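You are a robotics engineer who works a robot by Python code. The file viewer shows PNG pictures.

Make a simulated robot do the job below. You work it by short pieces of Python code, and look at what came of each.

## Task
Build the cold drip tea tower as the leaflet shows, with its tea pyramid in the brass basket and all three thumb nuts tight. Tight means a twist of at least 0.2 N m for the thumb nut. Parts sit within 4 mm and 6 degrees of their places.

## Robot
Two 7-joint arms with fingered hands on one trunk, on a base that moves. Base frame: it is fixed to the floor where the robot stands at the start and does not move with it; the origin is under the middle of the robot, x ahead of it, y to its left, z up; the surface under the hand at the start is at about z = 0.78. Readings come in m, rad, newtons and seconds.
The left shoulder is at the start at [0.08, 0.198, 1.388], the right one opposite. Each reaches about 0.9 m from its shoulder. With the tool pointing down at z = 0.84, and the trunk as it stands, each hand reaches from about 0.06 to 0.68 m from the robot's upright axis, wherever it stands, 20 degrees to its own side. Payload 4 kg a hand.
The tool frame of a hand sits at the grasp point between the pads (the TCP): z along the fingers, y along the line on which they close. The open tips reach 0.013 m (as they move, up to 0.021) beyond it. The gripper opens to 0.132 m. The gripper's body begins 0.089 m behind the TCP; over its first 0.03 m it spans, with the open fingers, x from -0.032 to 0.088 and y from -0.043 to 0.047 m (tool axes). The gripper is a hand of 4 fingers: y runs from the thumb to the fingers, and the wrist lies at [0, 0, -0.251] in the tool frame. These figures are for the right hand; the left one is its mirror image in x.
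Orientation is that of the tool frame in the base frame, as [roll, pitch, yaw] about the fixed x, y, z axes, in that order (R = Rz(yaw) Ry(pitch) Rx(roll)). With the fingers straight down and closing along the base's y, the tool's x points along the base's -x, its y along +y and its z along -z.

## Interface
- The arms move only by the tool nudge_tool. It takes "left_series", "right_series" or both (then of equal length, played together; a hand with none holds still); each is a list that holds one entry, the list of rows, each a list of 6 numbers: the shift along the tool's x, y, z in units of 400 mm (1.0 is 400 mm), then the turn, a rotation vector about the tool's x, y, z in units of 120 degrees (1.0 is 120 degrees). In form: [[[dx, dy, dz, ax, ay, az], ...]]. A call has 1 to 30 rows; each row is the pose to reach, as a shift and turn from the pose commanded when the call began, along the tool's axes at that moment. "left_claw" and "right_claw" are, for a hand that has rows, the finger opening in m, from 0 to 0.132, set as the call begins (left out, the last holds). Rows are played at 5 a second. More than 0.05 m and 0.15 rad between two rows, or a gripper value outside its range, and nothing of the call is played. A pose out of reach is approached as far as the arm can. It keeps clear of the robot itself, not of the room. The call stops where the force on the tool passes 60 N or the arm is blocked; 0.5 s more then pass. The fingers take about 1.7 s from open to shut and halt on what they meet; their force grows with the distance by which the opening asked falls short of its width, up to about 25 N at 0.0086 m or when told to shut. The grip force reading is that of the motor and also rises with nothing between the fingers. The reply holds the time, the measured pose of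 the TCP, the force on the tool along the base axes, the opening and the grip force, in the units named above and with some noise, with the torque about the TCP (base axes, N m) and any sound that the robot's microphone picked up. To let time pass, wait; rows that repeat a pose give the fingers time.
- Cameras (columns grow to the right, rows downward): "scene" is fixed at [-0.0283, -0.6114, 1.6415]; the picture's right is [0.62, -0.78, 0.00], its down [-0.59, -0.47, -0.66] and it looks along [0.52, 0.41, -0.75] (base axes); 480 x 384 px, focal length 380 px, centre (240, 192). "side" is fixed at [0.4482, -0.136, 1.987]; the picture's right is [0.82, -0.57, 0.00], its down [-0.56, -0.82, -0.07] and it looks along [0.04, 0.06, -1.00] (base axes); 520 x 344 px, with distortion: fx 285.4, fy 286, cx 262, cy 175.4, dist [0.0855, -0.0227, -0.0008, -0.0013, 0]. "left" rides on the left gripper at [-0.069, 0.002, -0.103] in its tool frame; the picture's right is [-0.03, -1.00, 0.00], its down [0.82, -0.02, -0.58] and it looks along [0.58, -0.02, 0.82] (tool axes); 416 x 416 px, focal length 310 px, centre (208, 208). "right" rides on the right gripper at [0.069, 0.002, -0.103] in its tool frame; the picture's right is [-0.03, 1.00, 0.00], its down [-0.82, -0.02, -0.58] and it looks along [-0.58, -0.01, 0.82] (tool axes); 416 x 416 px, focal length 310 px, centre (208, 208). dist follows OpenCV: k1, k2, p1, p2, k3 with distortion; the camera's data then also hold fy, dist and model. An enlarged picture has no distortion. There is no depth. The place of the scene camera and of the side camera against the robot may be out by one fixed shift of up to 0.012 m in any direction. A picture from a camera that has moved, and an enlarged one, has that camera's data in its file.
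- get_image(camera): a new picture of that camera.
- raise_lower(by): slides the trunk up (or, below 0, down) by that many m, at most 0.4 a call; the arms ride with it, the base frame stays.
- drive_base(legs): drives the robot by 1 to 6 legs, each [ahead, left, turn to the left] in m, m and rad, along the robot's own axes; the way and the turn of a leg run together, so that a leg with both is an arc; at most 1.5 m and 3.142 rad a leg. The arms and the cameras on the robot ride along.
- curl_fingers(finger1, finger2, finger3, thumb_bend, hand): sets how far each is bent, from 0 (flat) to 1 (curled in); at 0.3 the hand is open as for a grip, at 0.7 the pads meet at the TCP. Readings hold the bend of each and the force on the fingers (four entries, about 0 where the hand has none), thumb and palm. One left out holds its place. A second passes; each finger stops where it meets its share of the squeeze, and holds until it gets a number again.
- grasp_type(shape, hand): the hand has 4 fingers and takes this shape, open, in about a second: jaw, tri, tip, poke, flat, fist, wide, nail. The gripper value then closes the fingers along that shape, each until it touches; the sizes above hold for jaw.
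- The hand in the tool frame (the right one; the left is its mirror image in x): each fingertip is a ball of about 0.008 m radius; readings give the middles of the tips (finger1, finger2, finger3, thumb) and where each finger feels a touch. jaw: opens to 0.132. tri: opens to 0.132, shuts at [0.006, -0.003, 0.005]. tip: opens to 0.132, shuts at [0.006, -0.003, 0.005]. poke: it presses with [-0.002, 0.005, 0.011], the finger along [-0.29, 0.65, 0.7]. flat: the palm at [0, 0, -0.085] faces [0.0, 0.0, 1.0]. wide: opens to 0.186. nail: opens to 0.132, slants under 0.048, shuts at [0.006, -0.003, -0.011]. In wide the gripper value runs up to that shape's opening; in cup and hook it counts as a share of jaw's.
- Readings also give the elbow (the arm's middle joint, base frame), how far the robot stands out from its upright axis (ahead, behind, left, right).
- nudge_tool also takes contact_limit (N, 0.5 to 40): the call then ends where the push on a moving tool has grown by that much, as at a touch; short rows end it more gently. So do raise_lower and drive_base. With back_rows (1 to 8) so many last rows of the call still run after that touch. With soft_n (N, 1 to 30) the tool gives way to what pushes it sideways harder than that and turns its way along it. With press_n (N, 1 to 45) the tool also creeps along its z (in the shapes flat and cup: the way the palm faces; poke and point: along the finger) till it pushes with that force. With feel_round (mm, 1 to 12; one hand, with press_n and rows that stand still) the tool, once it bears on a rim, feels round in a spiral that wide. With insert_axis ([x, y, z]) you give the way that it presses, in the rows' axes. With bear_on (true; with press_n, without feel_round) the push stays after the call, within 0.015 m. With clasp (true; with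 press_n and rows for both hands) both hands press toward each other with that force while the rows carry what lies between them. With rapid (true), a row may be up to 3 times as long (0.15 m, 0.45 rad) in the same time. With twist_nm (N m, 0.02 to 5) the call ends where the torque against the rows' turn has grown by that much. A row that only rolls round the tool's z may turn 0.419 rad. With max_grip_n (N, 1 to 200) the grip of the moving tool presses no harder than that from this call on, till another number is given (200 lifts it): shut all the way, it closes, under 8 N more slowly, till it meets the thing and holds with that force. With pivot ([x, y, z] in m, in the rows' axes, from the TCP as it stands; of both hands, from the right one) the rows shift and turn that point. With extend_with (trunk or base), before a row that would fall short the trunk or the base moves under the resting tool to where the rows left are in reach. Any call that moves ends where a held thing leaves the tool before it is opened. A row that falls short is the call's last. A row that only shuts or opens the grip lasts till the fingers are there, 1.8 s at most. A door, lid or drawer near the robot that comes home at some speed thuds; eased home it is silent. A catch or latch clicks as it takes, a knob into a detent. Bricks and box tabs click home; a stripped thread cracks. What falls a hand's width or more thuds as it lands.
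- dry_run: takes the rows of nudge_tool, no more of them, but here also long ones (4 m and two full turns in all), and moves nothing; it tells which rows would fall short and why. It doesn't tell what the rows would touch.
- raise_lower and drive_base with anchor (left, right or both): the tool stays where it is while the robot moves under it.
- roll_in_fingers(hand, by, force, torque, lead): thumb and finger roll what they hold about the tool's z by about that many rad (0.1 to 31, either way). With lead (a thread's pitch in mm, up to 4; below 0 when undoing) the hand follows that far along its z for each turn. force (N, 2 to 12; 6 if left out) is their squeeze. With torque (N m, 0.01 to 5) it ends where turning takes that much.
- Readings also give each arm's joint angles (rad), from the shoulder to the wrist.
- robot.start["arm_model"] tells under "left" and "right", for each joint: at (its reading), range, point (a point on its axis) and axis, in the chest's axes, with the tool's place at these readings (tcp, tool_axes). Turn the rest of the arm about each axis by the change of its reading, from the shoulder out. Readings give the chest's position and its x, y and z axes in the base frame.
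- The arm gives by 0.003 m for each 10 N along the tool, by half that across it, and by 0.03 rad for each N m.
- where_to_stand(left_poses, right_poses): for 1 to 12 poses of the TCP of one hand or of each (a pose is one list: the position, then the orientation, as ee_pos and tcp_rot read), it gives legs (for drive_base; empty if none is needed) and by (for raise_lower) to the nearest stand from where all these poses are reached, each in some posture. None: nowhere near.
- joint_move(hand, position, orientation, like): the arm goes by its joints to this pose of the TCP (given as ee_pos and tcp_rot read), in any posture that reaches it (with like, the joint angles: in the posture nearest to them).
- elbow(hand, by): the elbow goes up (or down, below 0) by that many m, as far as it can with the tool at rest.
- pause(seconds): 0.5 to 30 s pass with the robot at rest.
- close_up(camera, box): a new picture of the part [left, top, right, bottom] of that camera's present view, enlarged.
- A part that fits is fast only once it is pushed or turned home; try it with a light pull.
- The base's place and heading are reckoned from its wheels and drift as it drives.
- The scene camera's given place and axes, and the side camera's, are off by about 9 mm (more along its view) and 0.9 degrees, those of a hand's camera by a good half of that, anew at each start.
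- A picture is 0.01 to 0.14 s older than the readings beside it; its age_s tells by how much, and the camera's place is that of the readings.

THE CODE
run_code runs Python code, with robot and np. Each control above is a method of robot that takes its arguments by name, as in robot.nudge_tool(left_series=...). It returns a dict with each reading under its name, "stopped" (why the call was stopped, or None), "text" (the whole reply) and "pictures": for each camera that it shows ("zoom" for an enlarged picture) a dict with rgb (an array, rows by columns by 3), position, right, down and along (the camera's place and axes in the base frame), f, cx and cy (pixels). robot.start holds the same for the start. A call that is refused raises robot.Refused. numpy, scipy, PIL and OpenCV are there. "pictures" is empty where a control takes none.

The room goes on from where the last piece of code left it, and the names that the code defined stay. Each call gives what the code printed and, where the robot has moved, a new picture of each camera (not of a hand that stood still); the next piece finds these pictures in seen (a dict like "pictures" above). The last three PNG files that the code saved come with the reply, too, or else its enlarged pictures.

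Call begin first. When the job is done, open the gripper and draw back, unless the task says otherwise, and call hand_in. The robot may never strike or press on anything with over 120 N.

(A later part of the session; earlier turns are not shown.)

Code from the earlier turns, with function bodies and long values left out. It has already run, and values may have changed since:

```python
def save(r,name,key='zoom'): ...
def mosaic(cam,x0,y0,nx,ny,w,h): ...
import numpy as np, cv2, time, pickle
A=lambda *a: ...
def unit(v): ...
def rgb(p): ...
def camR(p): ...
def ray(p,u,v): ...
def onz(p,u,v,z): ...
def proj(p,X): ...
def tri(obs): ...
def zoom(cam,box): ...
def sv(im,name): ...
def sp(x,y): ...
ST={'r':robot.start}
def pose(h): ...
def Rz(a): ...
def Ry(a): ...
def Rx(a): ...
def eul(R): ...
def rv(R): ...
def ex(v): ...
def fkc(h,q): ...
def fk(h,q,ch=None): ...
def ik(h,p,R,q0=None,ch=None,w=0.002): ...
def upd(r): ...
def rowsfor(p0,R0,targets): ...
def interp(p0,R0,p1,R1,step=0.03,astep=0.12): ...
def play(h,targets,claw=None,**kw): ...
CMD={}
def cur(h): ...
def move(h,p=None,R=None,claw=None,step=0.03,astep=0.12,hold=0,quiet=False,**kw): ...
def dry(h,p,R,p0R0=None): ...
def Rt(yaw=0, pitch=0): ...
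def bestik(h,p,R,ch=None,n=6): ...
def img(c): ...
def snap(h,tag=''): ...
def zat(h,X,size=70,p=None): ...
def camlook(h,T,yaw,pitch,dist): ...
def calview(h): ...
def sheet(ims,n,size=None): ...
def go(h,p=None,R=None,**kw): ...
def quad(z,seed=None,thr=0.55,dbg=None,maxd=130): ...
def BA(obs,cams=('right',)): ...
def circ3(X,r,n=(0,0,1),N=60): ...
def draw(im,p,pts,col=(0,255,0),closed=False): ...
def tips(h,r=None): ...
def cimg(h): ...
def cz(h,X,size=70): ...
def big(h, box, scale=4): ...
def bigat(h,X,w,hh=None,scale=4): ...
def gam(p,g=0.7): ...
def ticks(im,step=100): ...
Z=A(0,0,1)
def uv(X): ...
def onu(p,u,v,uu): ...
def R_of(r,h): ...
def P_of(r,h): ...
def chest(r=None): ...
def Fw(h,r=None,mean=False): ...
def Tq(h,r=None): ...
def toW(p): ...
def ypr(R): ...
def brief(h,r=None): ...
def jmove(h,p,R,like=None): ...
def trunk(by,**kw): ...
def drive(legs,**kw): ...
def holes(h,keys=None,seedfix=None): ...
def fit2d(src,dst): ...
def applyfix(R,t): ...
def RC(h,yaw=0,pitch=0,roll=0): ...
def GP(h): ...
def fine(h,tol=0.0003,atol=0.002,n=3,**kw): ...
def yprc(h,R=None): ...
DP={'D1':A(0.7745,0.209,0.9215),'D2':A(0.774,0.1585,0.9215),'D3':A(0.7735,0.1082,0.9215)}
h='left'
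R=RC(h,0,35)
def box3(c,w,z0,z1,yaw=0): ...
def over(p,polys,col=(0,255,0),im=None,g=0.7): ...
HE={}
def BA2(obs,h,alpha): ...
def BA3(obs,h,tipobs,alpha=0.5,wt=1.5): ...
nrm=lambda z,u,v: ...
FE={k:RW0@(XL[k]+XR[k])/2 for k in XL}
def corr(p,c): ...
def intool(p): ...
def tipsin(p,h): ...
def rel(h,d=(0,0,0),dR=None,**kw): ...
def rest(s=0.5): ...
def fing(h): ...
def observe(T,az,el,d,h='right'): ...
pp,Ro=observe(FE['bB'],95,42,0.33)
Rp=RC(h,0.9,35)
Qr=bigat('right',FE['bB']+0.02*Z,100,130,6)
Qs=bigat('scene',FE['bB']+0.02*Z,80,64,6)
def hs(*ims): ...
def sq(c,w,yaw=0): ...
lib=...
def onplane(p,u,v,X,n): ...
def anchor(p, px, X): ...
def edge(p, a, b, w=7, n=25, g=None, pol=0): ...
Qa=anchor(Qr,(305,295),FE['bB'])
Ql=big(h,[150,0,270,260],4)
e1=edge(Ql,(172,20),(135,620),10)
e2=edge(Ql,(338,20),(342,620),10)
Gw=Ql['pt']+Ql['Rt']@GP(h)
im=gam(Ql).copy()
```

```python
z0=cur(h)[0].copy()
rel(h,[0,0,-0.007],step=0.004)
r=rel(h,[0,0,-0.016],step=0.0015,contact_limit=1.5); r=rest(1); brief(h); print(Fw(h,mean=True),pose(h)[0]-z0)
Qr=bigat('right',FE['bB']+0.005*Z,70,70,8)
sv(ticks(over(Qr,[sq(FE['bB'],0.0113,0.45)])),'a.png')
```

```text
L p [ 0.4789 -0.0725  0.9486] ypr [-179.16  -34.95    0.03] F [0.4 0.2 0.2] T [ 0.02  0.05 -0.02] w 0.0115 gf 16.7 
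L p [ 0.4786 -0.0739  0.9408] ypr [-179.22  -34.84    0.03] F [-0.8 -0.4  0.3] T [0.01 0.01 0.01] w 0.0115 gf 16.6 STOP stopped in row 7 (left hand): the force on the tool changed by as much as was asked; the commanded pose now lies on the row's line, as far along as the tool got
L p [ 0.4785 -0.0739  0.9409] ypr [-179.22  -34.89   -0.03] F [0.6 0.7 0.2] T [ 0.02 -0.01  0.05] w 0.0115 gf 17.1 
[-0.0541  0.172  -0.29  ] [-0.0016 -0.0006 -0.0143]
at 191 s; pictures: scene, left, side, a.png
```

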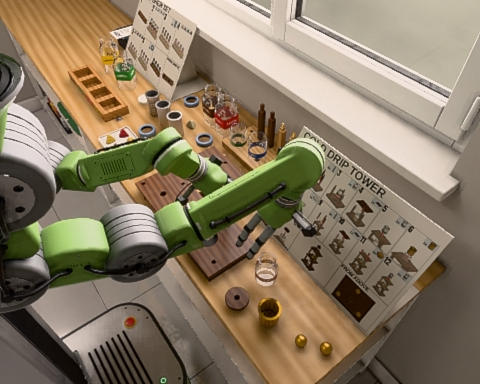

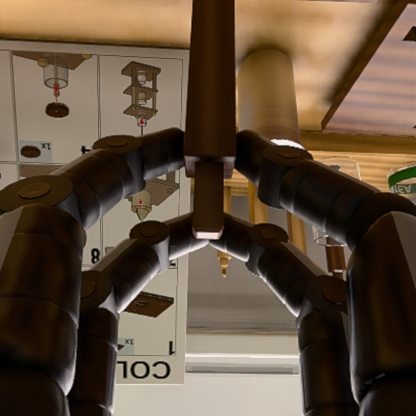

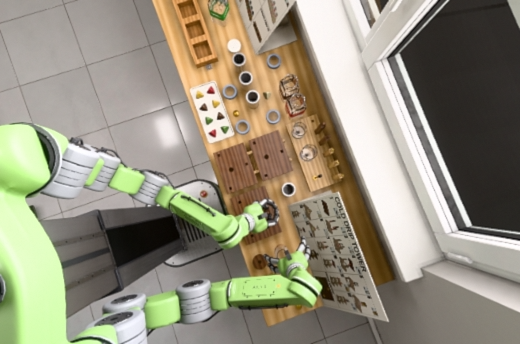

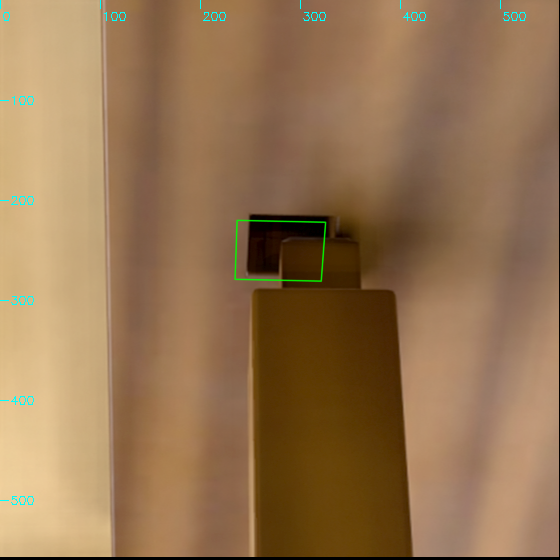

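```python
lib=r'''
def nud(h,d=(0,0,0),w=(0,0,0),n=1,hold=3,claw=None,pivot=None,**kw):
    # small relative move of the commanded pose, world axes
    p0,R0=cur(h); d=A(d); w=A(w); rows=[]
    for k in list(range(1,n+1))+[n]*hold:
        s=k/n; dd=d*s
        if pivot is not None: dd=dd+(ex(w*s)-np.eye(3))@(p0-A(pivot))
        rows.append((p0+dd,ex(w*s)@R0))
    CMD[h]=(p0,R0); r=play(h,rows,claw,**kw); return r
def Fm(h):
    r=ST['r']; return Fw(h,r,True)
def creep(h,dmax,step=0.0007,fmax=3.0,d=(0,0,-1),f0=None,verbose=True):
    d=unit(d); s=0; f0=A(0,0,0) if f0 is None else f0; log=[]
    while s<dmax-1e-6:
        r=nud(h,d*step); s+=step; F=Fm(h)-f0; log.append((round(s*1000,1),F.round(1).tolist()))
        if r['stopped'] or -F@d>fmax or np.linalg.norm(F)>2*fmax+2: break
    if verbose: print('creep',log, r['stopped'] or '')
    return s,F
'''
open('lib10.py','w').write(lib); exec(lib)
s,F=creep(h,0.006,0.0007,1.5); brief(h)
Qr=bigat('right',FE['bB']+0.005*Z,70,70,8)
sv(ticks(over(Qr,[sq(FE['bB'],0.0113,0.45)])),'a.png')
```

```text
creep [(0.7, [-0.2, 0.2, 1.3]), (1.4, [0.5, 0.4, 3.7])] 
L p [ 0.4781 -0.0738  0.9405] ypr [-179.22  -34.89   -0.03] F [ 0.4 -0.5  2.6] T [0.02 0.06 0.  ] w 0.0118 gf 17.0
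at 193 s; pictures: scene, side, a.png
```

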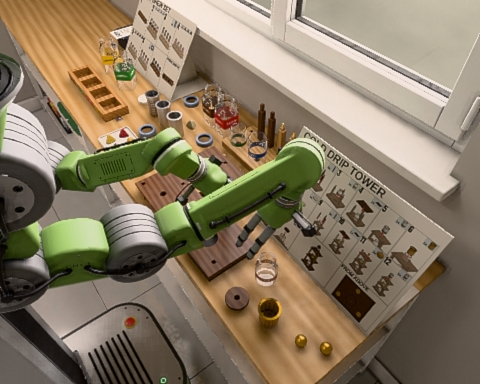

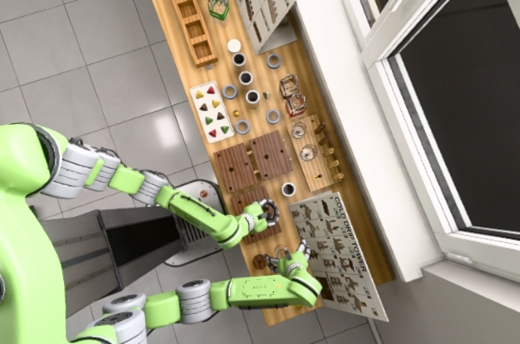

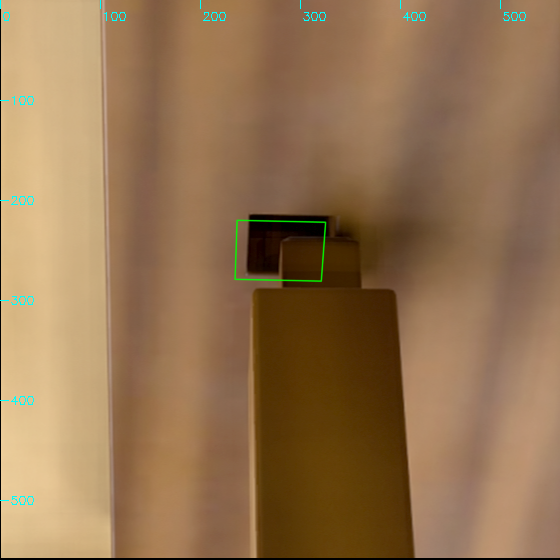

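```python
Qa=anchor(Qr,(293,244),FE['bB'])
for px in [(287,237),(353,237)]: print(onz(Qa,*px,FE['bB'][2])-FE['bB'])
for px in [(248,214),(339,215),(246,273),(336,275)]: print('hole',onz(Qa,*px,FE['bB'][2])-FE['bB'])
nud(h,[0,0,0.003]); nud(h,[0.0035,-0.0028,0],n=2); brief(h)
Qr0=bigat('right',FE['bB']+0.005*Z,70,70,8)
s,F=creep(h,0.006,0.0007,2); brief(h)
Qr=bigat('right',FE['bB']+0.005*Z,70,70,8)
sv(hs(ticks(gam(Qr0)),ticks(gam(Qr))),'a.png')
```

```text
[ 0.0008 -0.0013  0.    ]
[-0.0077 -0.0016  0.    ]
hole [ 0.006  -0.0054  0.    ]
hole [-0.0056 -0.0057  0.    ]
hole [0.0059 0.0058 0.    ]
hole [-0.0059  0.0058  0.    ]
L p [ 0.4818 -0.0743  0.9418] ypr [-179.22  -34.89   -0.03] F [-0.3  0.2 -0.5] T [-0.02 -0.01 -0.03] w 0.0119 gf 16.6 
creep [(0.7, [0.1, -0.1, -0.5]), (1.4, [0.1, 0.3, -0.3]), (2.1, [0.3, 0.2, -0.3]), (2.8, [-0.2, 0.1, -0.3]), (3.5, [-0.0, 0.2, -0.4]), (4.2, [0.1, 0.3, -0.5]), (4.9, [0.1, 0.2, -0.5]), (5.6, [-0.1, 0.2, -0.2]), (6.3, [0.2, 0.4, 0.0])] 
L p [ 0.4839 -0.0752  0.9346] ypr [-179.22  -34.89   -0.03] F [-0.2 -0.4  0.1] T [ 0.   -0.01  0.  ] w 0.0119 gf 16.7
at 203 s; pictures: scene, left, side, a.png
```

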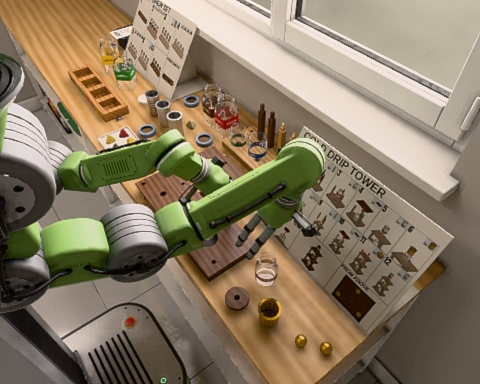

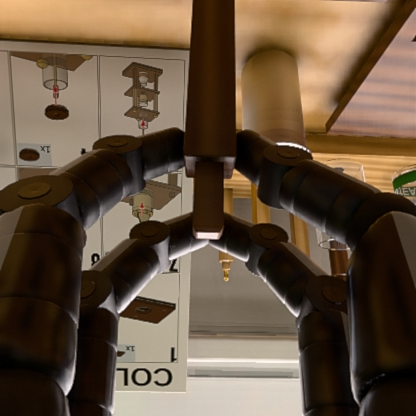

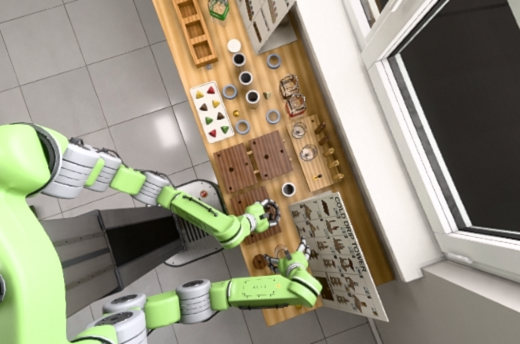

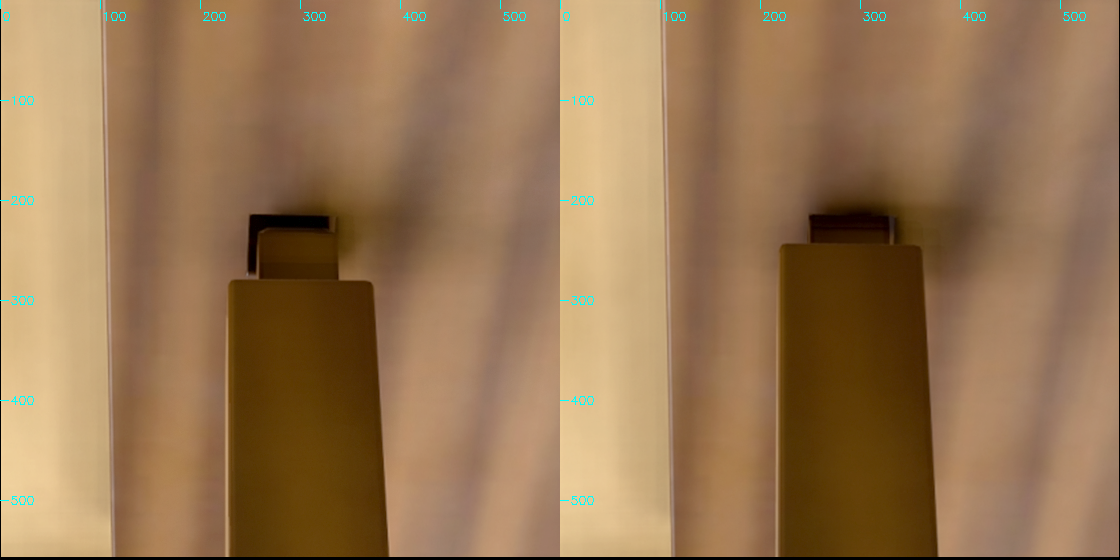

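```python
s,F=creep(h,0.012,0.001,8); brief(h); fing(h); print(ST['r']['text'][-300:])
Qr=bigat('right',FE['bB']+0.02*Z,70,100,6)
sv(ticks(gam(Qr)),'a.png')
```

```text
creep [(1.0, [-0.2, 0.0, 0.1]), (2.0, [-0.2, 0.3, -0.3]), (3.0, [0.1, 0.2, -0.5]), (4.0, [-0.1, -0.1, -0.2]), (5.0, [0.1, -0.2, -0.1]), (6.0, [-0.0, 0.1, -0.3]), (7.0, [0.1, 0.4, -0.3]), (8.0, [0.3, 0.3, 1.0]), (9.0, [0.6, 0.6, 3.5]), (10.0, [0.7, 0.5, 4.7]), (11.0, [0.7, 0.7, 5.5]), (12.0, [0.7, 0.9, 7.0])] 
L p [ 0.4836 -0.0746  0.9266] ypr [-179.28  -35.07    0.03] F [0.2 1.4 7.5] T [ 0.03  0.09 -0.04] w 0.0106 gf 13.6 
  ff [13.4, 0.1, 0.1, 0.1, 14.3, 0.1] tips [[-0.0179, 0.0137, 0.0054], [0.018, 0.0044, 0.0028], [0.018, -0.0049, 0.0016], [-0.0194, -0.014, 0.0046]] {'left_touch': [[-0.0179, 0.0097, 0.0046], None, None, [-0.0191, -0.0091, 0.0047]]}
of: [5.061, -1.222]
trunk travel left (down, up): [-0.761, 0.079]
robot x, y, heading: [0.0002, -0.001, -0.248]
stands out: [0.564, 0.275, 0.299, 0.348]
chest position: [0.0017, -0.0019, 1.3509]
chest axes: [[0.9688, -0.2477, -0.0012], [0.2477, 0.9688, 0.0005], [0.001, -0.0008, 1.0]]
stops so far: 1
at 216 s; pictures: scene, left, side, a.png
```

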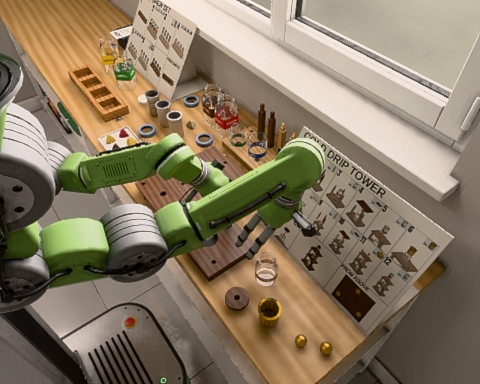

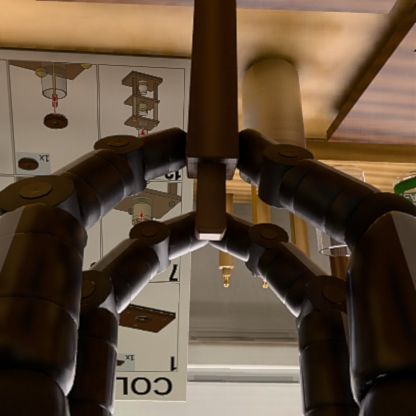

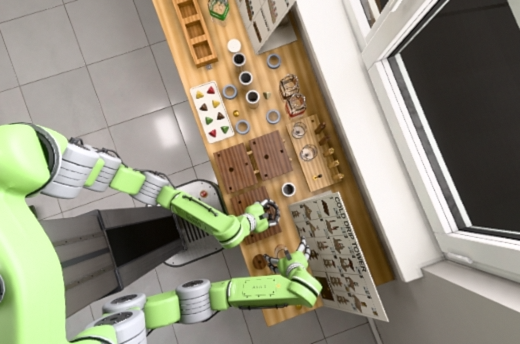

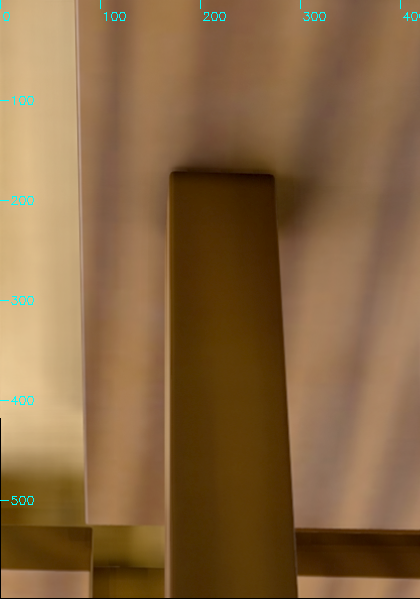

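```python
nud(h,[0,0,0.0025]); print(Fm(h))
move(h,claw=0.036,hold=3)
Rn=cur(h)[1]
rel(h,-0.05*Rn[:,2]+0.02*Z,step=0.012); rest()
Qr2=bigat('right',FE['bB']+0.06*Z,90,180,5)
Qa=anchor(Qr2,proj(Qr2,FE['bB'])+A(13,-5)*5/8,FE['bB'])
pol=box3(FE['bB'],0.018,0.8088,0.9238,0.45)+box3(FE['bB'],0.01,0.9238,0.9498,0.45)
Ql=big(h,[110,0,330,260],3.5)
sv(hs(ticks(over(Qa,pol)),ticks(over(Ql,pol))),'a.png')
```

```text
[0.3317 0.6418 4.17  ]
L p [ 0.4832 -0.075   0.9269] ypr [-179.22  -34.89   -0.03] F [-0.2 -0.1 -0.1] T [ 0.02 -0.    0.  ] w 0.0356 gf 0.1 
L p [ 0.4534 -0.0761  0.9865] ypr [-179.22  -34.89   -0.03] F [ 1.  -0.2 -0.4] T [-0.02 -0.01 -0.01] w 0.0356 gf 0.1
at 221 s; pictures: scene, left, side, a.png
```

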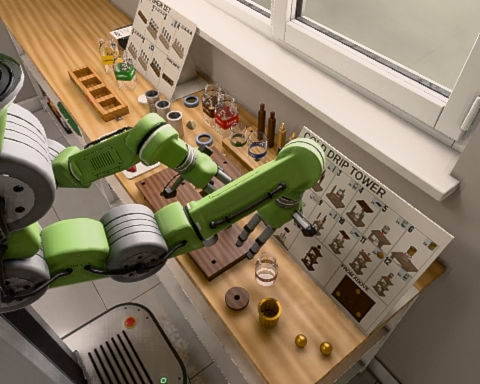

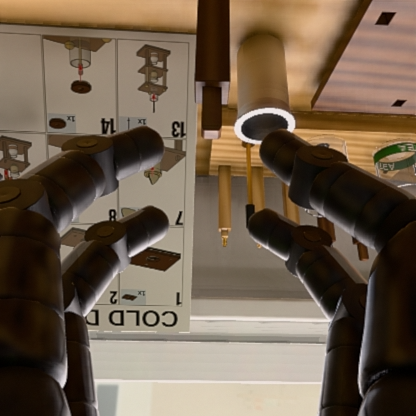

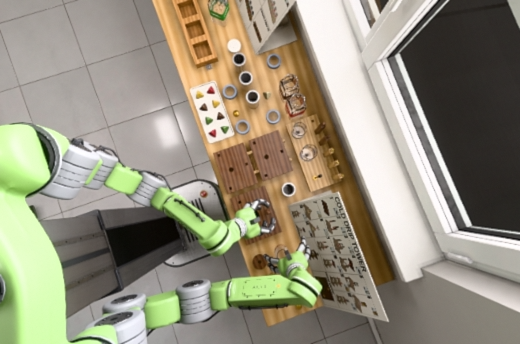

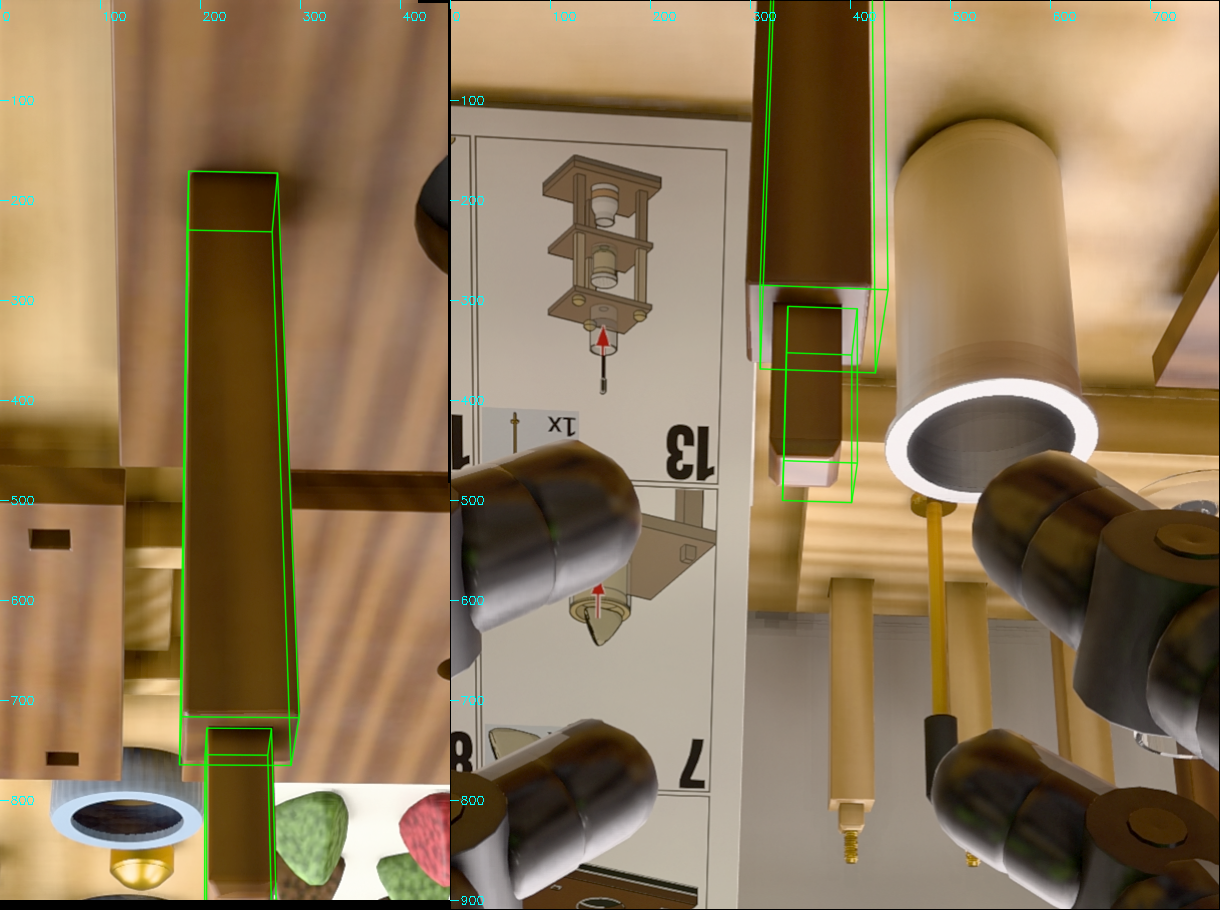

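```python
lib=r'''
def postview(h,X,ztop,dark=True):
    rest(); Q=big(h,[130,0,290,260],3.5)
    pol=box3(X,0.018,0.8075,ztop,-0.5)+box3(X,0.010,ztop,ztop+(0.026 if dark else 0.0105),-0.5)
    pol+=[circ3(T_,0.008,T_-Q['position']) for T_ in tipsin(Q,h)]
    # centre line of the post from its two edges
    a=[proj(Q,A(X[0]-0.009,X[1]+s*0.009,z)) for s in (-1,1) for z in (ztop-0.06,ztop-0.002)]
    e1=edge(Q,a[0],a[1],22); e2=edge(Q,a[2],a[3],22)
    W=[onplane(Q,*e[i],X-A(.009,0,0),(1,0,0)) for e in (e1,e2) for i in (0,1)]
    G=Q['pt']+Q['Rt']@GP(h)
    print('post v (low,top)',(W[0][1]+W[2][1])/2,(W[1][1]+W[3][1])/2,'width',abs(W[0][1]-W[2][1]),abs(W[1][1]-W[3][1]),'grip',G)
    im=over(Q,pol)
    for e in (e1,e2): cv2.line(im,tuple(e[0].astype(int)),tuple(e[1].astype(int)),(255,0,0),1)
    return im,(W[1][1]+W[3][1])/2,G
def approach_post(h,X,pitch=35,below=0.008,dark=True):
    R=RC(h,0,pitch); pg=X-below*Z-R@GP(h)
    go(h,pg-0.05*R[:,2]+0.01*Z,R,claw=0.028,quiet=True); rest(1)
    go(h,pg-0.018*R[:,2],R,step=0.01,contact_limit=3.5,quiet=True)
    im1,vv,G=postview(h,X,X[2],dark)
    want=A(X[0],vv,X[2]-below)
    d=want-G; print('move',d)
    assert np.linalg.norm(d-0.018*R[:,2])<0.006
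    nud(h,d-0.018*R[:,2]); r=rel(h,0.018*R[:,2],step=0.006,contact_limit=3.5)
    im2,vv,G=postview(h,X,X[2],dark)
    sv(hs(im1,im2),'a.png')
'''
open('lib11.py','w').write(lib); exec(lib)
go(h,[0.50,0.02,1.05],RC(h,0,35),quiet=True); go(h,[0.66,0.158,1.03],RC(h,0,35),quiet=True)
DP['D2']=A(0.7725,0.158,0.9215); DP['D3']=A(0.772,0.108,0.9215)
approach_post(h,DP['D2'])
```

```text
post v (low,top) 0.15716992308263855 0.15734216069525475 width 0.017703361388012206 0.01796874791081371 grip [0.764  0.1587 0.9277]
move [ 0.0085 -0.0013 -0.0142]
L p [0.7835 0.1567 0.9275] ypr [-179.79  -35.07    0.09] F [ 1.3 -0.4 -0.6] T [-0.02  0.03  0.  ] w 0.0282 gf 0.0 
post v (low,top) 0.1572279186611445 0.1573970113006644 width 0.017877068987135564 0.018096980091266673 grip [0.7718 0.1569 0.9125]
at 234 s; pictures: scene, left, side, a.png
```

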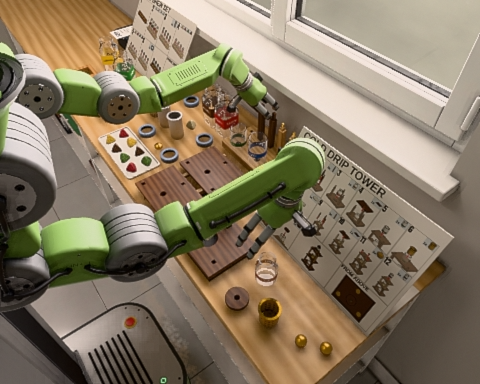

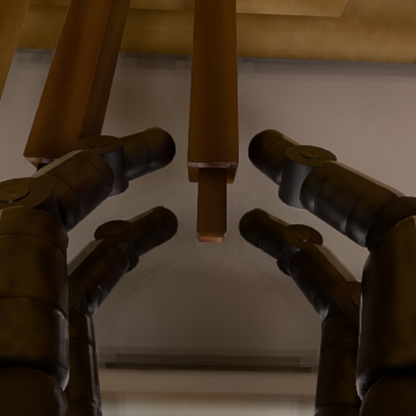

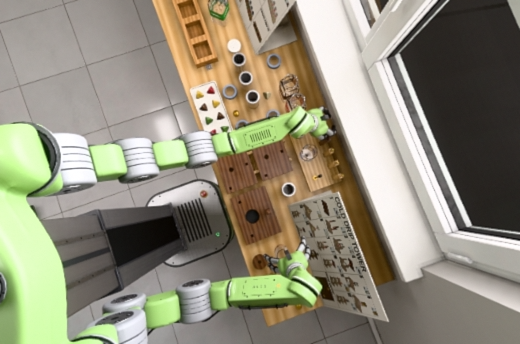

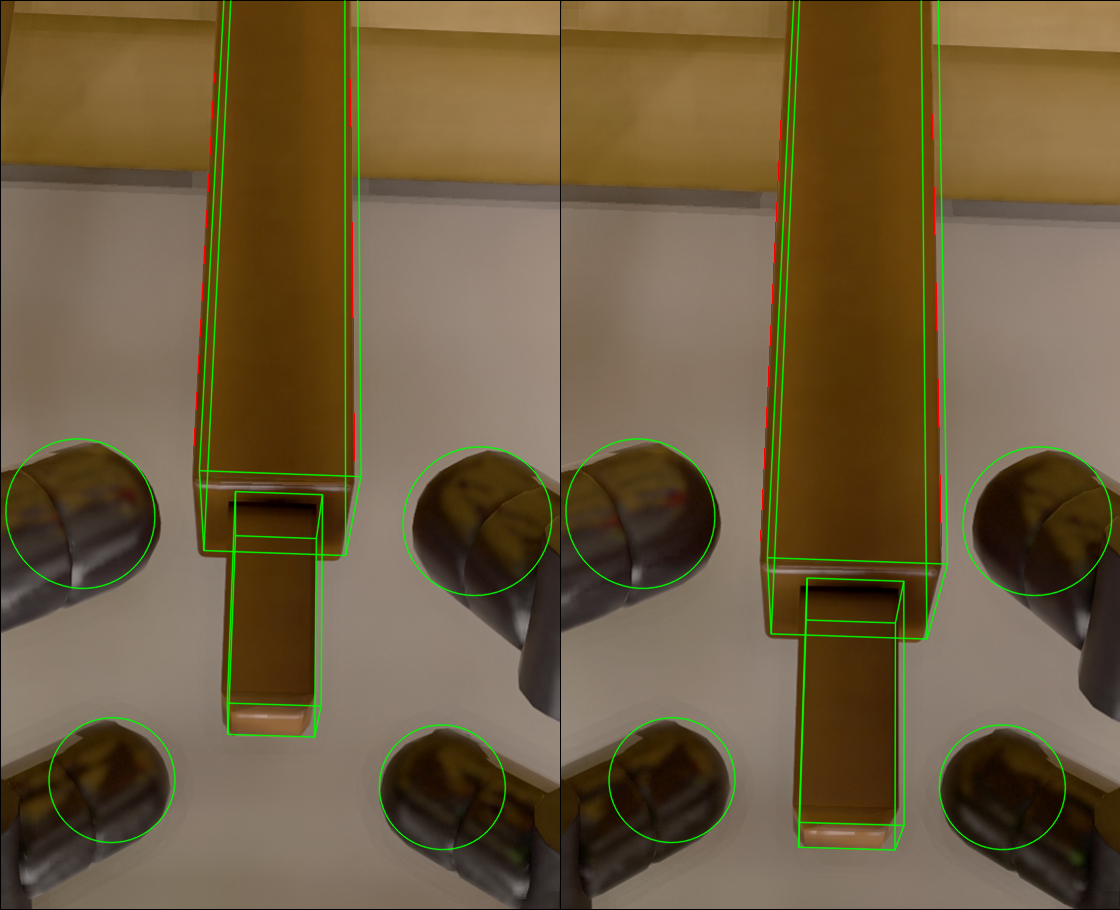

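```python
lib=r'''
def pull_post(h,up=0.026,rise=0.125):
    r=move(h,claw=0.006,hold=3); fing(h)
    assert 0.009<r[h+'_grip_width']<0.02 and r[h+'_finger_force']>8
    r=rel(h,[0,0,up],step=0.005,contact_limit=6); assert not r['stopped']
    r=rel(h,[-0.025,0,0.005],step=0.008,contact_limit=4); assert not r['stopped']
    go(h,cur(h)[0]+A(0,0,rise),step=0.02)
'''
open('lib12.py','w').write(lib); exec(lib)
nud(h,[0.0003,0.0005,0])
pull_post(h)
pp,Ro=observe(FE['bFR'],95,42,0.33); print(pp)
go('right',cur('right')[0]+A(0,-0.04,0.04)); go('right',pp,Ro)
go(h,A(0.50,0.12,1.08),Rp,step=0.025); go(h,A(0.39,0.02,1.06),Rp,step=0.025)
T=FE['bFR']+A(0.001,-0.002,0)
go(h,T+0.17*Z-Rp@GP(h),Rp,step=0.025)
rest(); Qh=bigat('right',FE['bFR']+0.005*Z,70,70,8)
go(h,T+0.122*Z-Rp@GP(h),Rp,step=0.012); rest(); fing(h)
s,F=creep(h,0.0049,0.0007,1.5); brief(h)
Qr=bigat('right',FE['bFR']+0.005*Z,70,70,8)
sv(hs(ticks(gam(Qh)),ticks(gam(Qr))),'a.png')
```

```text
L p [0.7843 0.1587 0.9269] ypr [-179.79  -35.07    0.09] F [-0.1 -0.3 -1.9] T [ 0.04 -0.03 -0.03] w 0.0147 gf 24.7 
  ff [22.3, 0.0, 0.0, 0.0, 22.4, 0.0] tips [[-0.0185, 0.0143, 0.0033], [0.0175, 0.005, 0.0005], [0.0176, -0.0048, 0.0008], [-0.0192, -0.0128, 0.0044]] {'left_touch': [[-0.0182, 0.009, 0.0032], None, None, [-0.0182, -0.0088, 0.0033]]}
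L p [0.784  0.1581 0.9532] ypr [-179.79  -35.07    0.09] F [-0.2  0.8 -0.8] T [-0.    0.01 -0.02] w 0.0147 gf 25.5 
L p [0.7577 0.1603 0.9589] ypr [-179.79  -35.07    0.09] F [-0.3  0.7 -0.1] T [ 0.   -0.01  0.01] w 0.0147 gf 24.8 
L p [0.759  0.1591 1.0841] ypr [-179.79  -35.07    0.09] F [-0.5  0.4 -0.3] T [-0.    0.02 -0.03] w 0.0147 gf 25.2 
[ 0.3841 -0.3003  0.9438]
R p [ 0.4779 -0.269   0.9845] ypr [94.72 12.72 -0.03] F [-0.3 -0.1  0.7] T [ 0.06 -0.02 -0.02] w 0.132 gf 0.0 
R p [ 0.3836 -0.2996  0.9431] ypr [94.72 12.66  0.09] F [-0.7  1.1 -0.2] T [-0.02  0.03 -0.01] w 0.132 gf 0.1 
L p [0.5002 0.1211 1.0797] ypr [-178.71  -35.18    0.15] F [ 0.3 -0.   0.2] T [-0.02  0.    0.02] w 0.0147 gf 25.6 
L p [0.39   0.021  1.0598] ypr [-178.71  -35.18    0.09] F [-0.2 -1.1  0. ] T [ 0.02  0.01 -0.01] w 0.0147 gf 24.9 
L p [ 0.3856 -0.1468  0.9934] ypr [-178.65  -34.84    0.21] F [-0.4 -0.2 -1.2] T [-0.01  0.01  0.  ] w 0.0147 gf 25.1 
L p [ 0.3858 -0.1479  0.9427] ypr [-178.71  -34.84    0.09] F [-0.1  0.1  0.1] T [-0.01  0.04  0.01] w 0.0147 gf 24.6 
  ff [22.4, 0.0, 0.1, 0.1, 22.3, 0.0] tips [[-0.0185, 0.0143, 0.0033], [0.0175, 0.005, 0.0005], [0.0176, -0.0048, 0.0008], [-0.0192, -0.0128, 0.0044]] {'left_touch': [[-0.0183, 0.0087, 0.0048], None, None, [-0.0192, -0.0094, 0.0037]]}
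creep [(0.7, [0.2, 0.1, -0.2]), (1.4, [-0.1, -0.1, -0.1]), (2.1, [0.0, -0.0, 0.2]), (2.8, [0.2, 0.2, -0.3]), (3.5, [-0.1, -0.1, -0.4]), (4.2, [-0.1, 0.1, -0.3]), (4.9, [0.0, -0.2, -0.2])] 
L p [ 0.3871 -0.1462  0.9396] ypr [-178.65  -34.84    0.21] F [ 0.6 -0.4 -0.2] T [-0.    0.02 -0.02] w 0.0147 gf 25.0
at 260 s; pictures: scene, right, left, side, a.png
```

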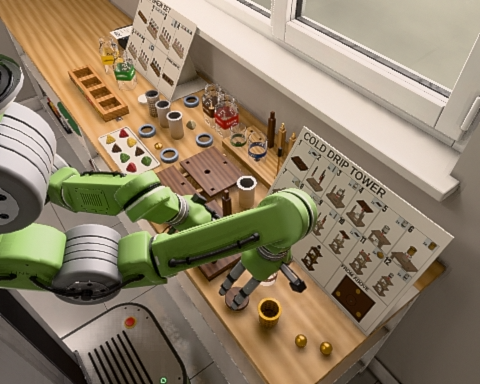

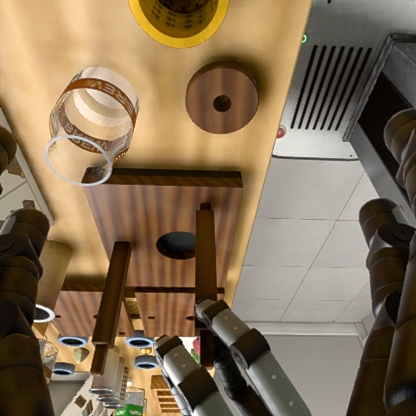

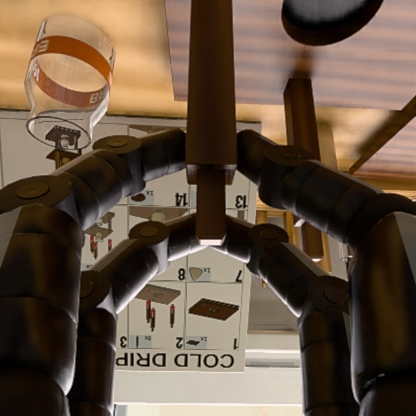

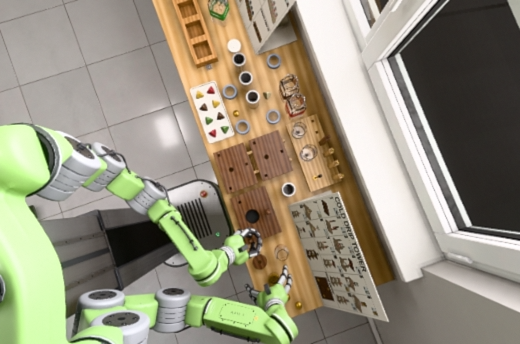

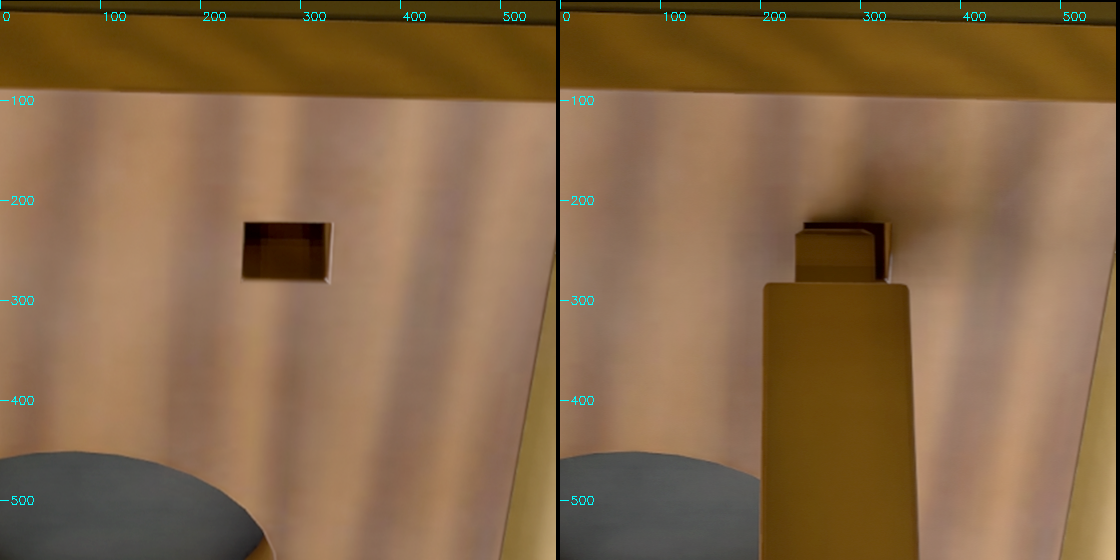

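```python
nud(h,[-0.0015,0.0002,0.0005])
s,F=creep(h,0.017,0.001,4); brief(h)
Qr=bigat('right',FE['bFR']+0.005*Z,70,70,8)
sv(hs(ticks(gam(Qr))),'a.png')
```

```text
creep [(1.0, [0.0, 0.2, -0.7]), (2.0, [0.0, 0.0, -0.3]), (3.0, [-0.4, -0.1, -0.2]), (4.0, [0.1, 0.1, -0.2]), (5.0, [0.4, 0.0, -0.3]), (6.0, [0.0, 0.2, -0.2]), (7.0, [0.6, 0.2, -0.6]), (8.0, [-0.0, -0.0, -0.0]), (9.0, [-0.0, 0.3, -0.3]), (10.0, [-0.1, -0.3, -0.2]), (11.0, [0.0, 0.1, -0.2]), (12.0, [-0.1, 0.0, -0.6]), (13.0, [-0.1, 0.3, -0.4]), (14.0, [0.3, -0.2, 1.4]), (15.0, [0.3, -0.2, 3.6]), (16.0, [0.3, -0.3, 5.4])] 
L p [ 0.3848 -0.146   0.9256] ypr [-178.65  -34.84    0.32] F [ 0.5 -1.   5.6] T [-0.04  0.07  0.06] w 0.0146 gf 24.7
at 282 s; pictures: scene, left, side, a.png
```

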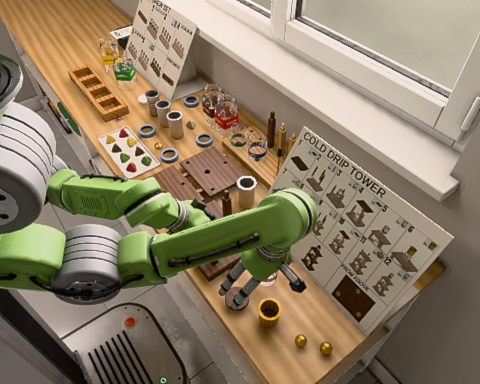

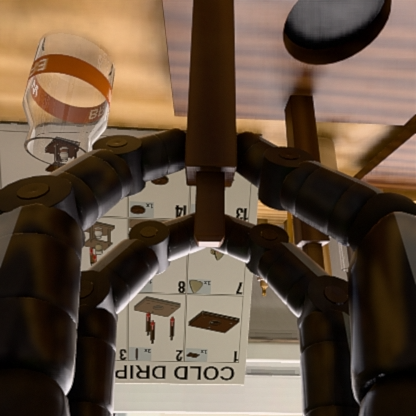

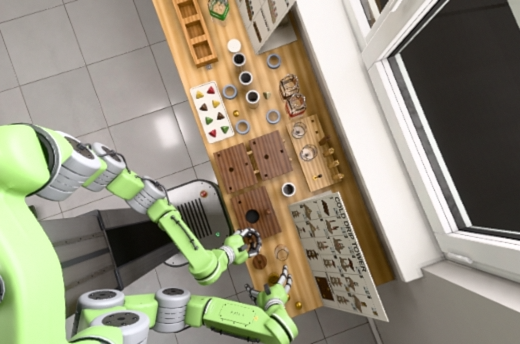

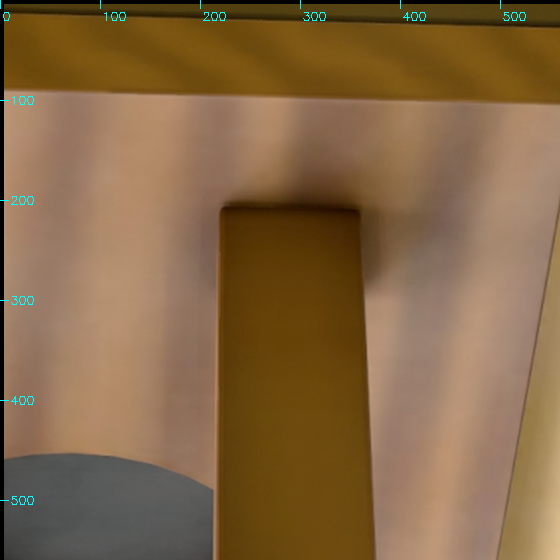

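```python
lib=r'''
def release_post(h,relax=0.002):
    nud(h,[0,0,relax]); move(h,claw=0.036,hold=3,quiet=True)
    Rn=cur(h)[1]; rel(h,-0.045*Rn[:,2]+0.025*Z,step=0.012)
'''
open('lib13.py','w').write(lib); exec(lib)
release_post(h)
go(h,[0.39,-0.08,1.04],RC(h,0,35),quiet=True); go(h,[0.50,0.04,1.05],RC(h,0,35),quiet=True); go(h,[0.66,0.108,1.03],RC(h,0,35),quiet=True)
approach_post(h,DP['D3'])
```

```text
L p [ 0.3588 -0.146   0.9875] ypr [-178.65  -34.84    0.21] F [ 0.5 -0.2 -0.3] T [-0.01 -0.   -0.02] w 0.0366 gf 0.1 
post v (low,top) 0.10641262589849981 0.10654691446904327 width 0.017728604693543912 0.017936192491985123 grip [0.7613 0.1086 0.9279]
move [ 0.0107 -0.002  -0.0144]
L p [0.7833 0.1068 0.9268] ypr [-179.79  -34.95    0.09] F [-0.2  0.3  0.2] T [ 0.02 -0.01  0.  ] w 0.0277 gf 0.1 
post v (low,top) 0.10753961215745064 0.10767371954217062 width 0.017848768697891093 0.0180982939880205 grip [0.7714 0.1073 0.9126]
at 300 s; pictures: scene, left, side, a.png
```

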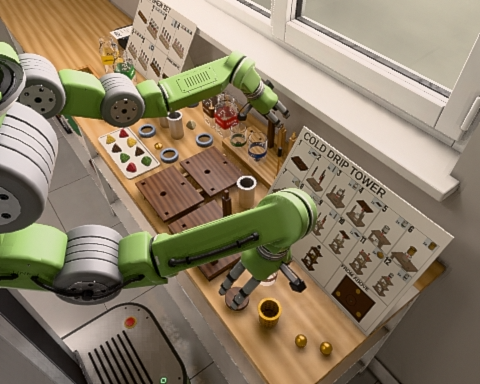

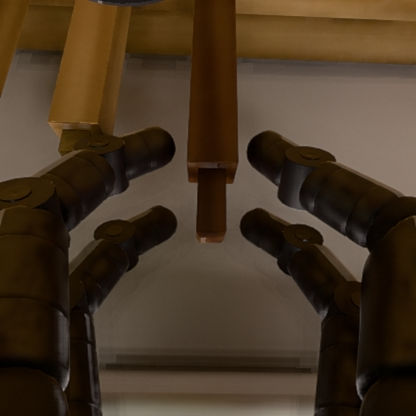

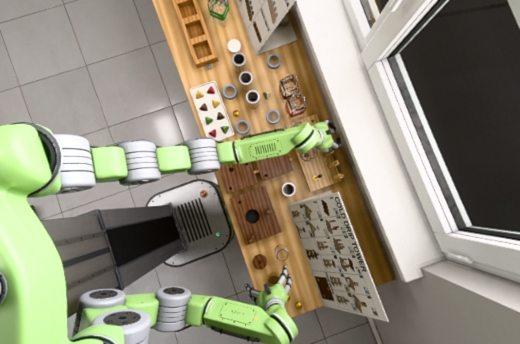

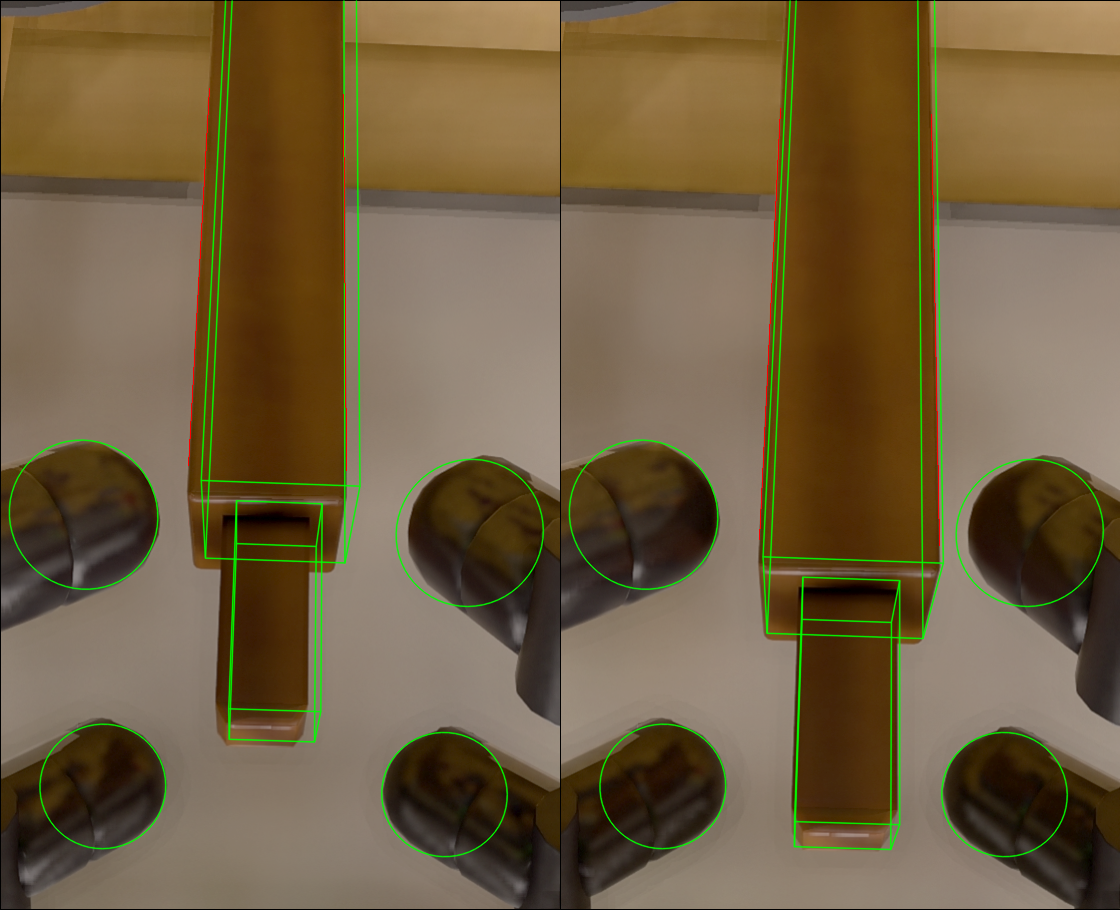

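```python
nud(h,[0.0005,0.0002,0])
pull_post(h)
pp,Ro=observe(FE['bFL'],103,42,0.40); print(pp)
go('right',cur('right')[0]+A(0.02,0,0.06)); go('right',pp,Ro)
go(h,A(0.50,0.10,1.08),Rp,step=0.025); go(h,A(0.41,0.03,1.05),Rp,step=0.025)
T=FE['bFL']+A(0.0,-0.0015,0)
go(h,T+0.17*Z-Rp@GP(h),Rp,step=0.025)
rest(); Qh=bigat('right',FE['bFL']+0.005*Z,70,70,8)
go(h,T+0.122*Z-Rp@GP(h),Rp,step=0.012); rest(); fing(h)
s,F=creep(h,0.0049,0.0007,1.5); brief(h)
Qr=bigat('right',FE['bFL']+0.005*Z,70,70,8)
sv(hs(ticks(gam(Qh)),ticks(gam(Qr))),'a.png')
```

```text
L p [0.7846 0.1069 0.9276] ypr [-179.79  -34.95    0.15] F [-0.2 -0.   0.1] T [-0.    0.01 -0.01] w 0.0128 gf 20.9 
  ff [19.9, 0.1, 0.0, 0.0, 19.9, 0.1] tips [[-0.0178, 0.0146, 0.0042], [0.0174, 0.0045, 0.0007], [0.0178, -0.0043, 0.0019], [-0.0179, -0.0138, 0.0036]] {'left_touch': [[-0.0177, 0.0087, 0.0049], None, None, [-0.0177, -0.0089, 0.0034]]}
L p [0.7847 0.1069 0.9525] ypr [-179.74  -35.01    0.09] F [-1.2  0.7  0.2] T [0.01 0.01 0.02] w 0.0126 gf 19.8 
L p [0.7574 0.1076 0.9591] ypr [-179.74  -35.01    0.09] F [ 0.4 -0.5 -0.5] T [-0.01 -0.01  0.04] w 0.0126 gf 19.7 
L p [0.7598 0.1068 1.0844] ypr [-179.79  -35.01    0.09] F [-0.8  0.1 -0.2] T [-0.01 -0.08  0.01] w 0.0126 gf 20.3 
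[ 0.415  -0.2047  0.9905]
Traceback (most recent call last):
  File "code44", line 5, in <module>
    go('right',cur('right')[0]+A(0.02,0,0.06)); go('right',pp,Ro)
    ~~^^^^^^^^^^^^^^^^^^^^^^^^^^^^^^^^^^^^^^^^
  File "code13", line 6, in go
    raise RuntimeError('DRY: '+t)
RuntimeError: DRY: right hand would fall short: row 2 (row 2: joint 3, 6 at its end (1 is at the shoulder); short by 0.006 m and 0.0 rad; the last pose is in reach with the trunk moved by 0.05 m; with extend_with the robot looks for a place from which the rows are in reach)
right fingertips at the last pose, as now bent (base frame): [[0.242, -0.394, 0.994], [0.248, -0.359, 1.002], [0.394, -0.383, 1.002], [0.388, -0.418, 0.994]]
at 307 s; pictures: scene, left, side
```

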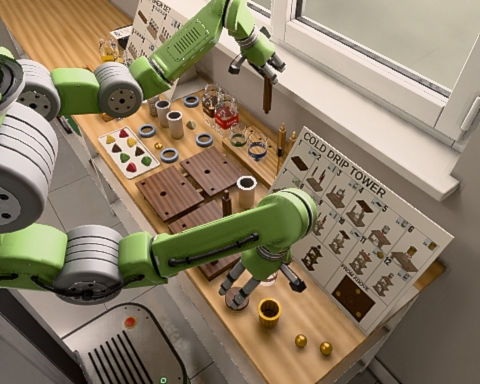

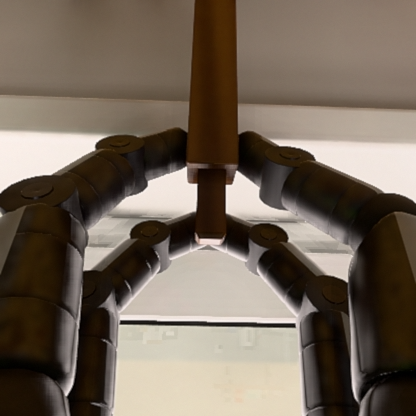

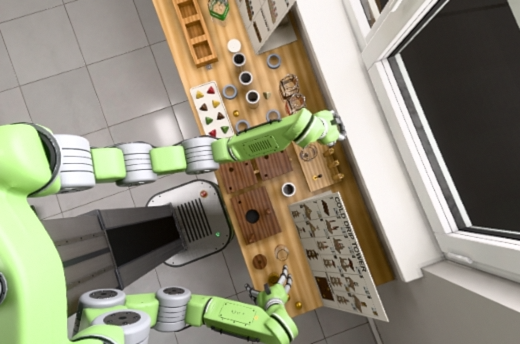

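```python
pp,Ro=observe(FE['bFL'],103,40,0.40); print(pp)
go('right',pp,Ro)
go(h,A(0.50,0.10,1.08),Rp,step=0.025); go(h,A(0.41,0.03,1.05),Rp,step=0.025)
T=FE['bFL']+A(0.0,-0.0015,0)
go(h,T+0.17*Z-Rp@GP(h),Rp,step=0.025)
rest(); Qh=bigat('right',FE['bFL']+0.005*Z,70,70,8)
go(h,T+0.122*Z-Rp@GP(h),Rp,step=0.012); rest(); fing(h)
s,F=creep(h,0.0049,0.0007,1.5); brief(h)
Qr=bigat('right',FE['bFL']+0.005*Z,70,70,8)
sv(hs(ticks(gam(Qh)),ticks(gam(Qr))),'a.png')
```

```text
[ 0.4164 -0.2107  0.9832]
R p [ 0.4163 -0.2117  0.9813] ypr [102.97  14.44  -0.09] F [0.4 0.2 0.3] T [0.02 0.04 0.01] w 0.132 gf 0.1 
L p [0.4994 0.1012 1.0779] ypr [-179.22  -35.18    0.26] F [ 0.4 -1.1 -0.1] T [ 0.   -0.01  0.  ] w 0.013 gf 19.3 
L p [0.4081 0.0301 1.0493] ypr [-179.22  -35.29    0.15] F [ 0.4  0.1 -0.5] T [-0.05 -0.02  0.  ] w 0.0129 gf 19.4 
L p [ 0.3852 -0.0029  0.9922] ypr [-179.22  -35.24   -0.15] F [-0.4 -0.4 -1.4] T [-0.01 -0.   -0.01] w 0.0129 gf 20.0 
L p [ 0.3837 -0.0014  0.943 ] ypr [-179.22  -35.12    0.09] F [ 0.2 -0.4 -0.6] T [-0.01  0.02  0.01] w 0.0129 gf 19.9 
  ff [18.4, 0.0, 0.1, 0.0, 18.3, 0.0] tips [[-0.0178, 0.0146, 0.0042], [0.018, 0.0047, 0.0023], [0.0183, -0.0056, 0.0018], [-0.018, -0.0143, 0.0038]] {'left_touch': [[-0.0181, 0.0096, 0.0045], None, None, [-0.018, -0.0092, 0.0046]]}
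creep [(0.7, [0.2, -0.0, -0.5]), (1.4, [0.2, 0.0, 0.1]), (2.1, [0.4, 0.3, -0.3]), (2.8, [-0.0, 0.0, -0.8]), (3.5, [-0.0, 0.1, -0.4]), (4.2, [0.2, 0.1, 0.0]), (4.9, [0.2, 0.0, 0.6])] 
L p [ 0.3837 -0.0029  0.9391] ypr [-179.22  -35.12    0.09] F [-0.7  1.3  0.8] T [-0.04 -0.   -0.01] w 0.0127 gf 19.1
at 323 s; pictures: scene, right, left, side, a.png
```

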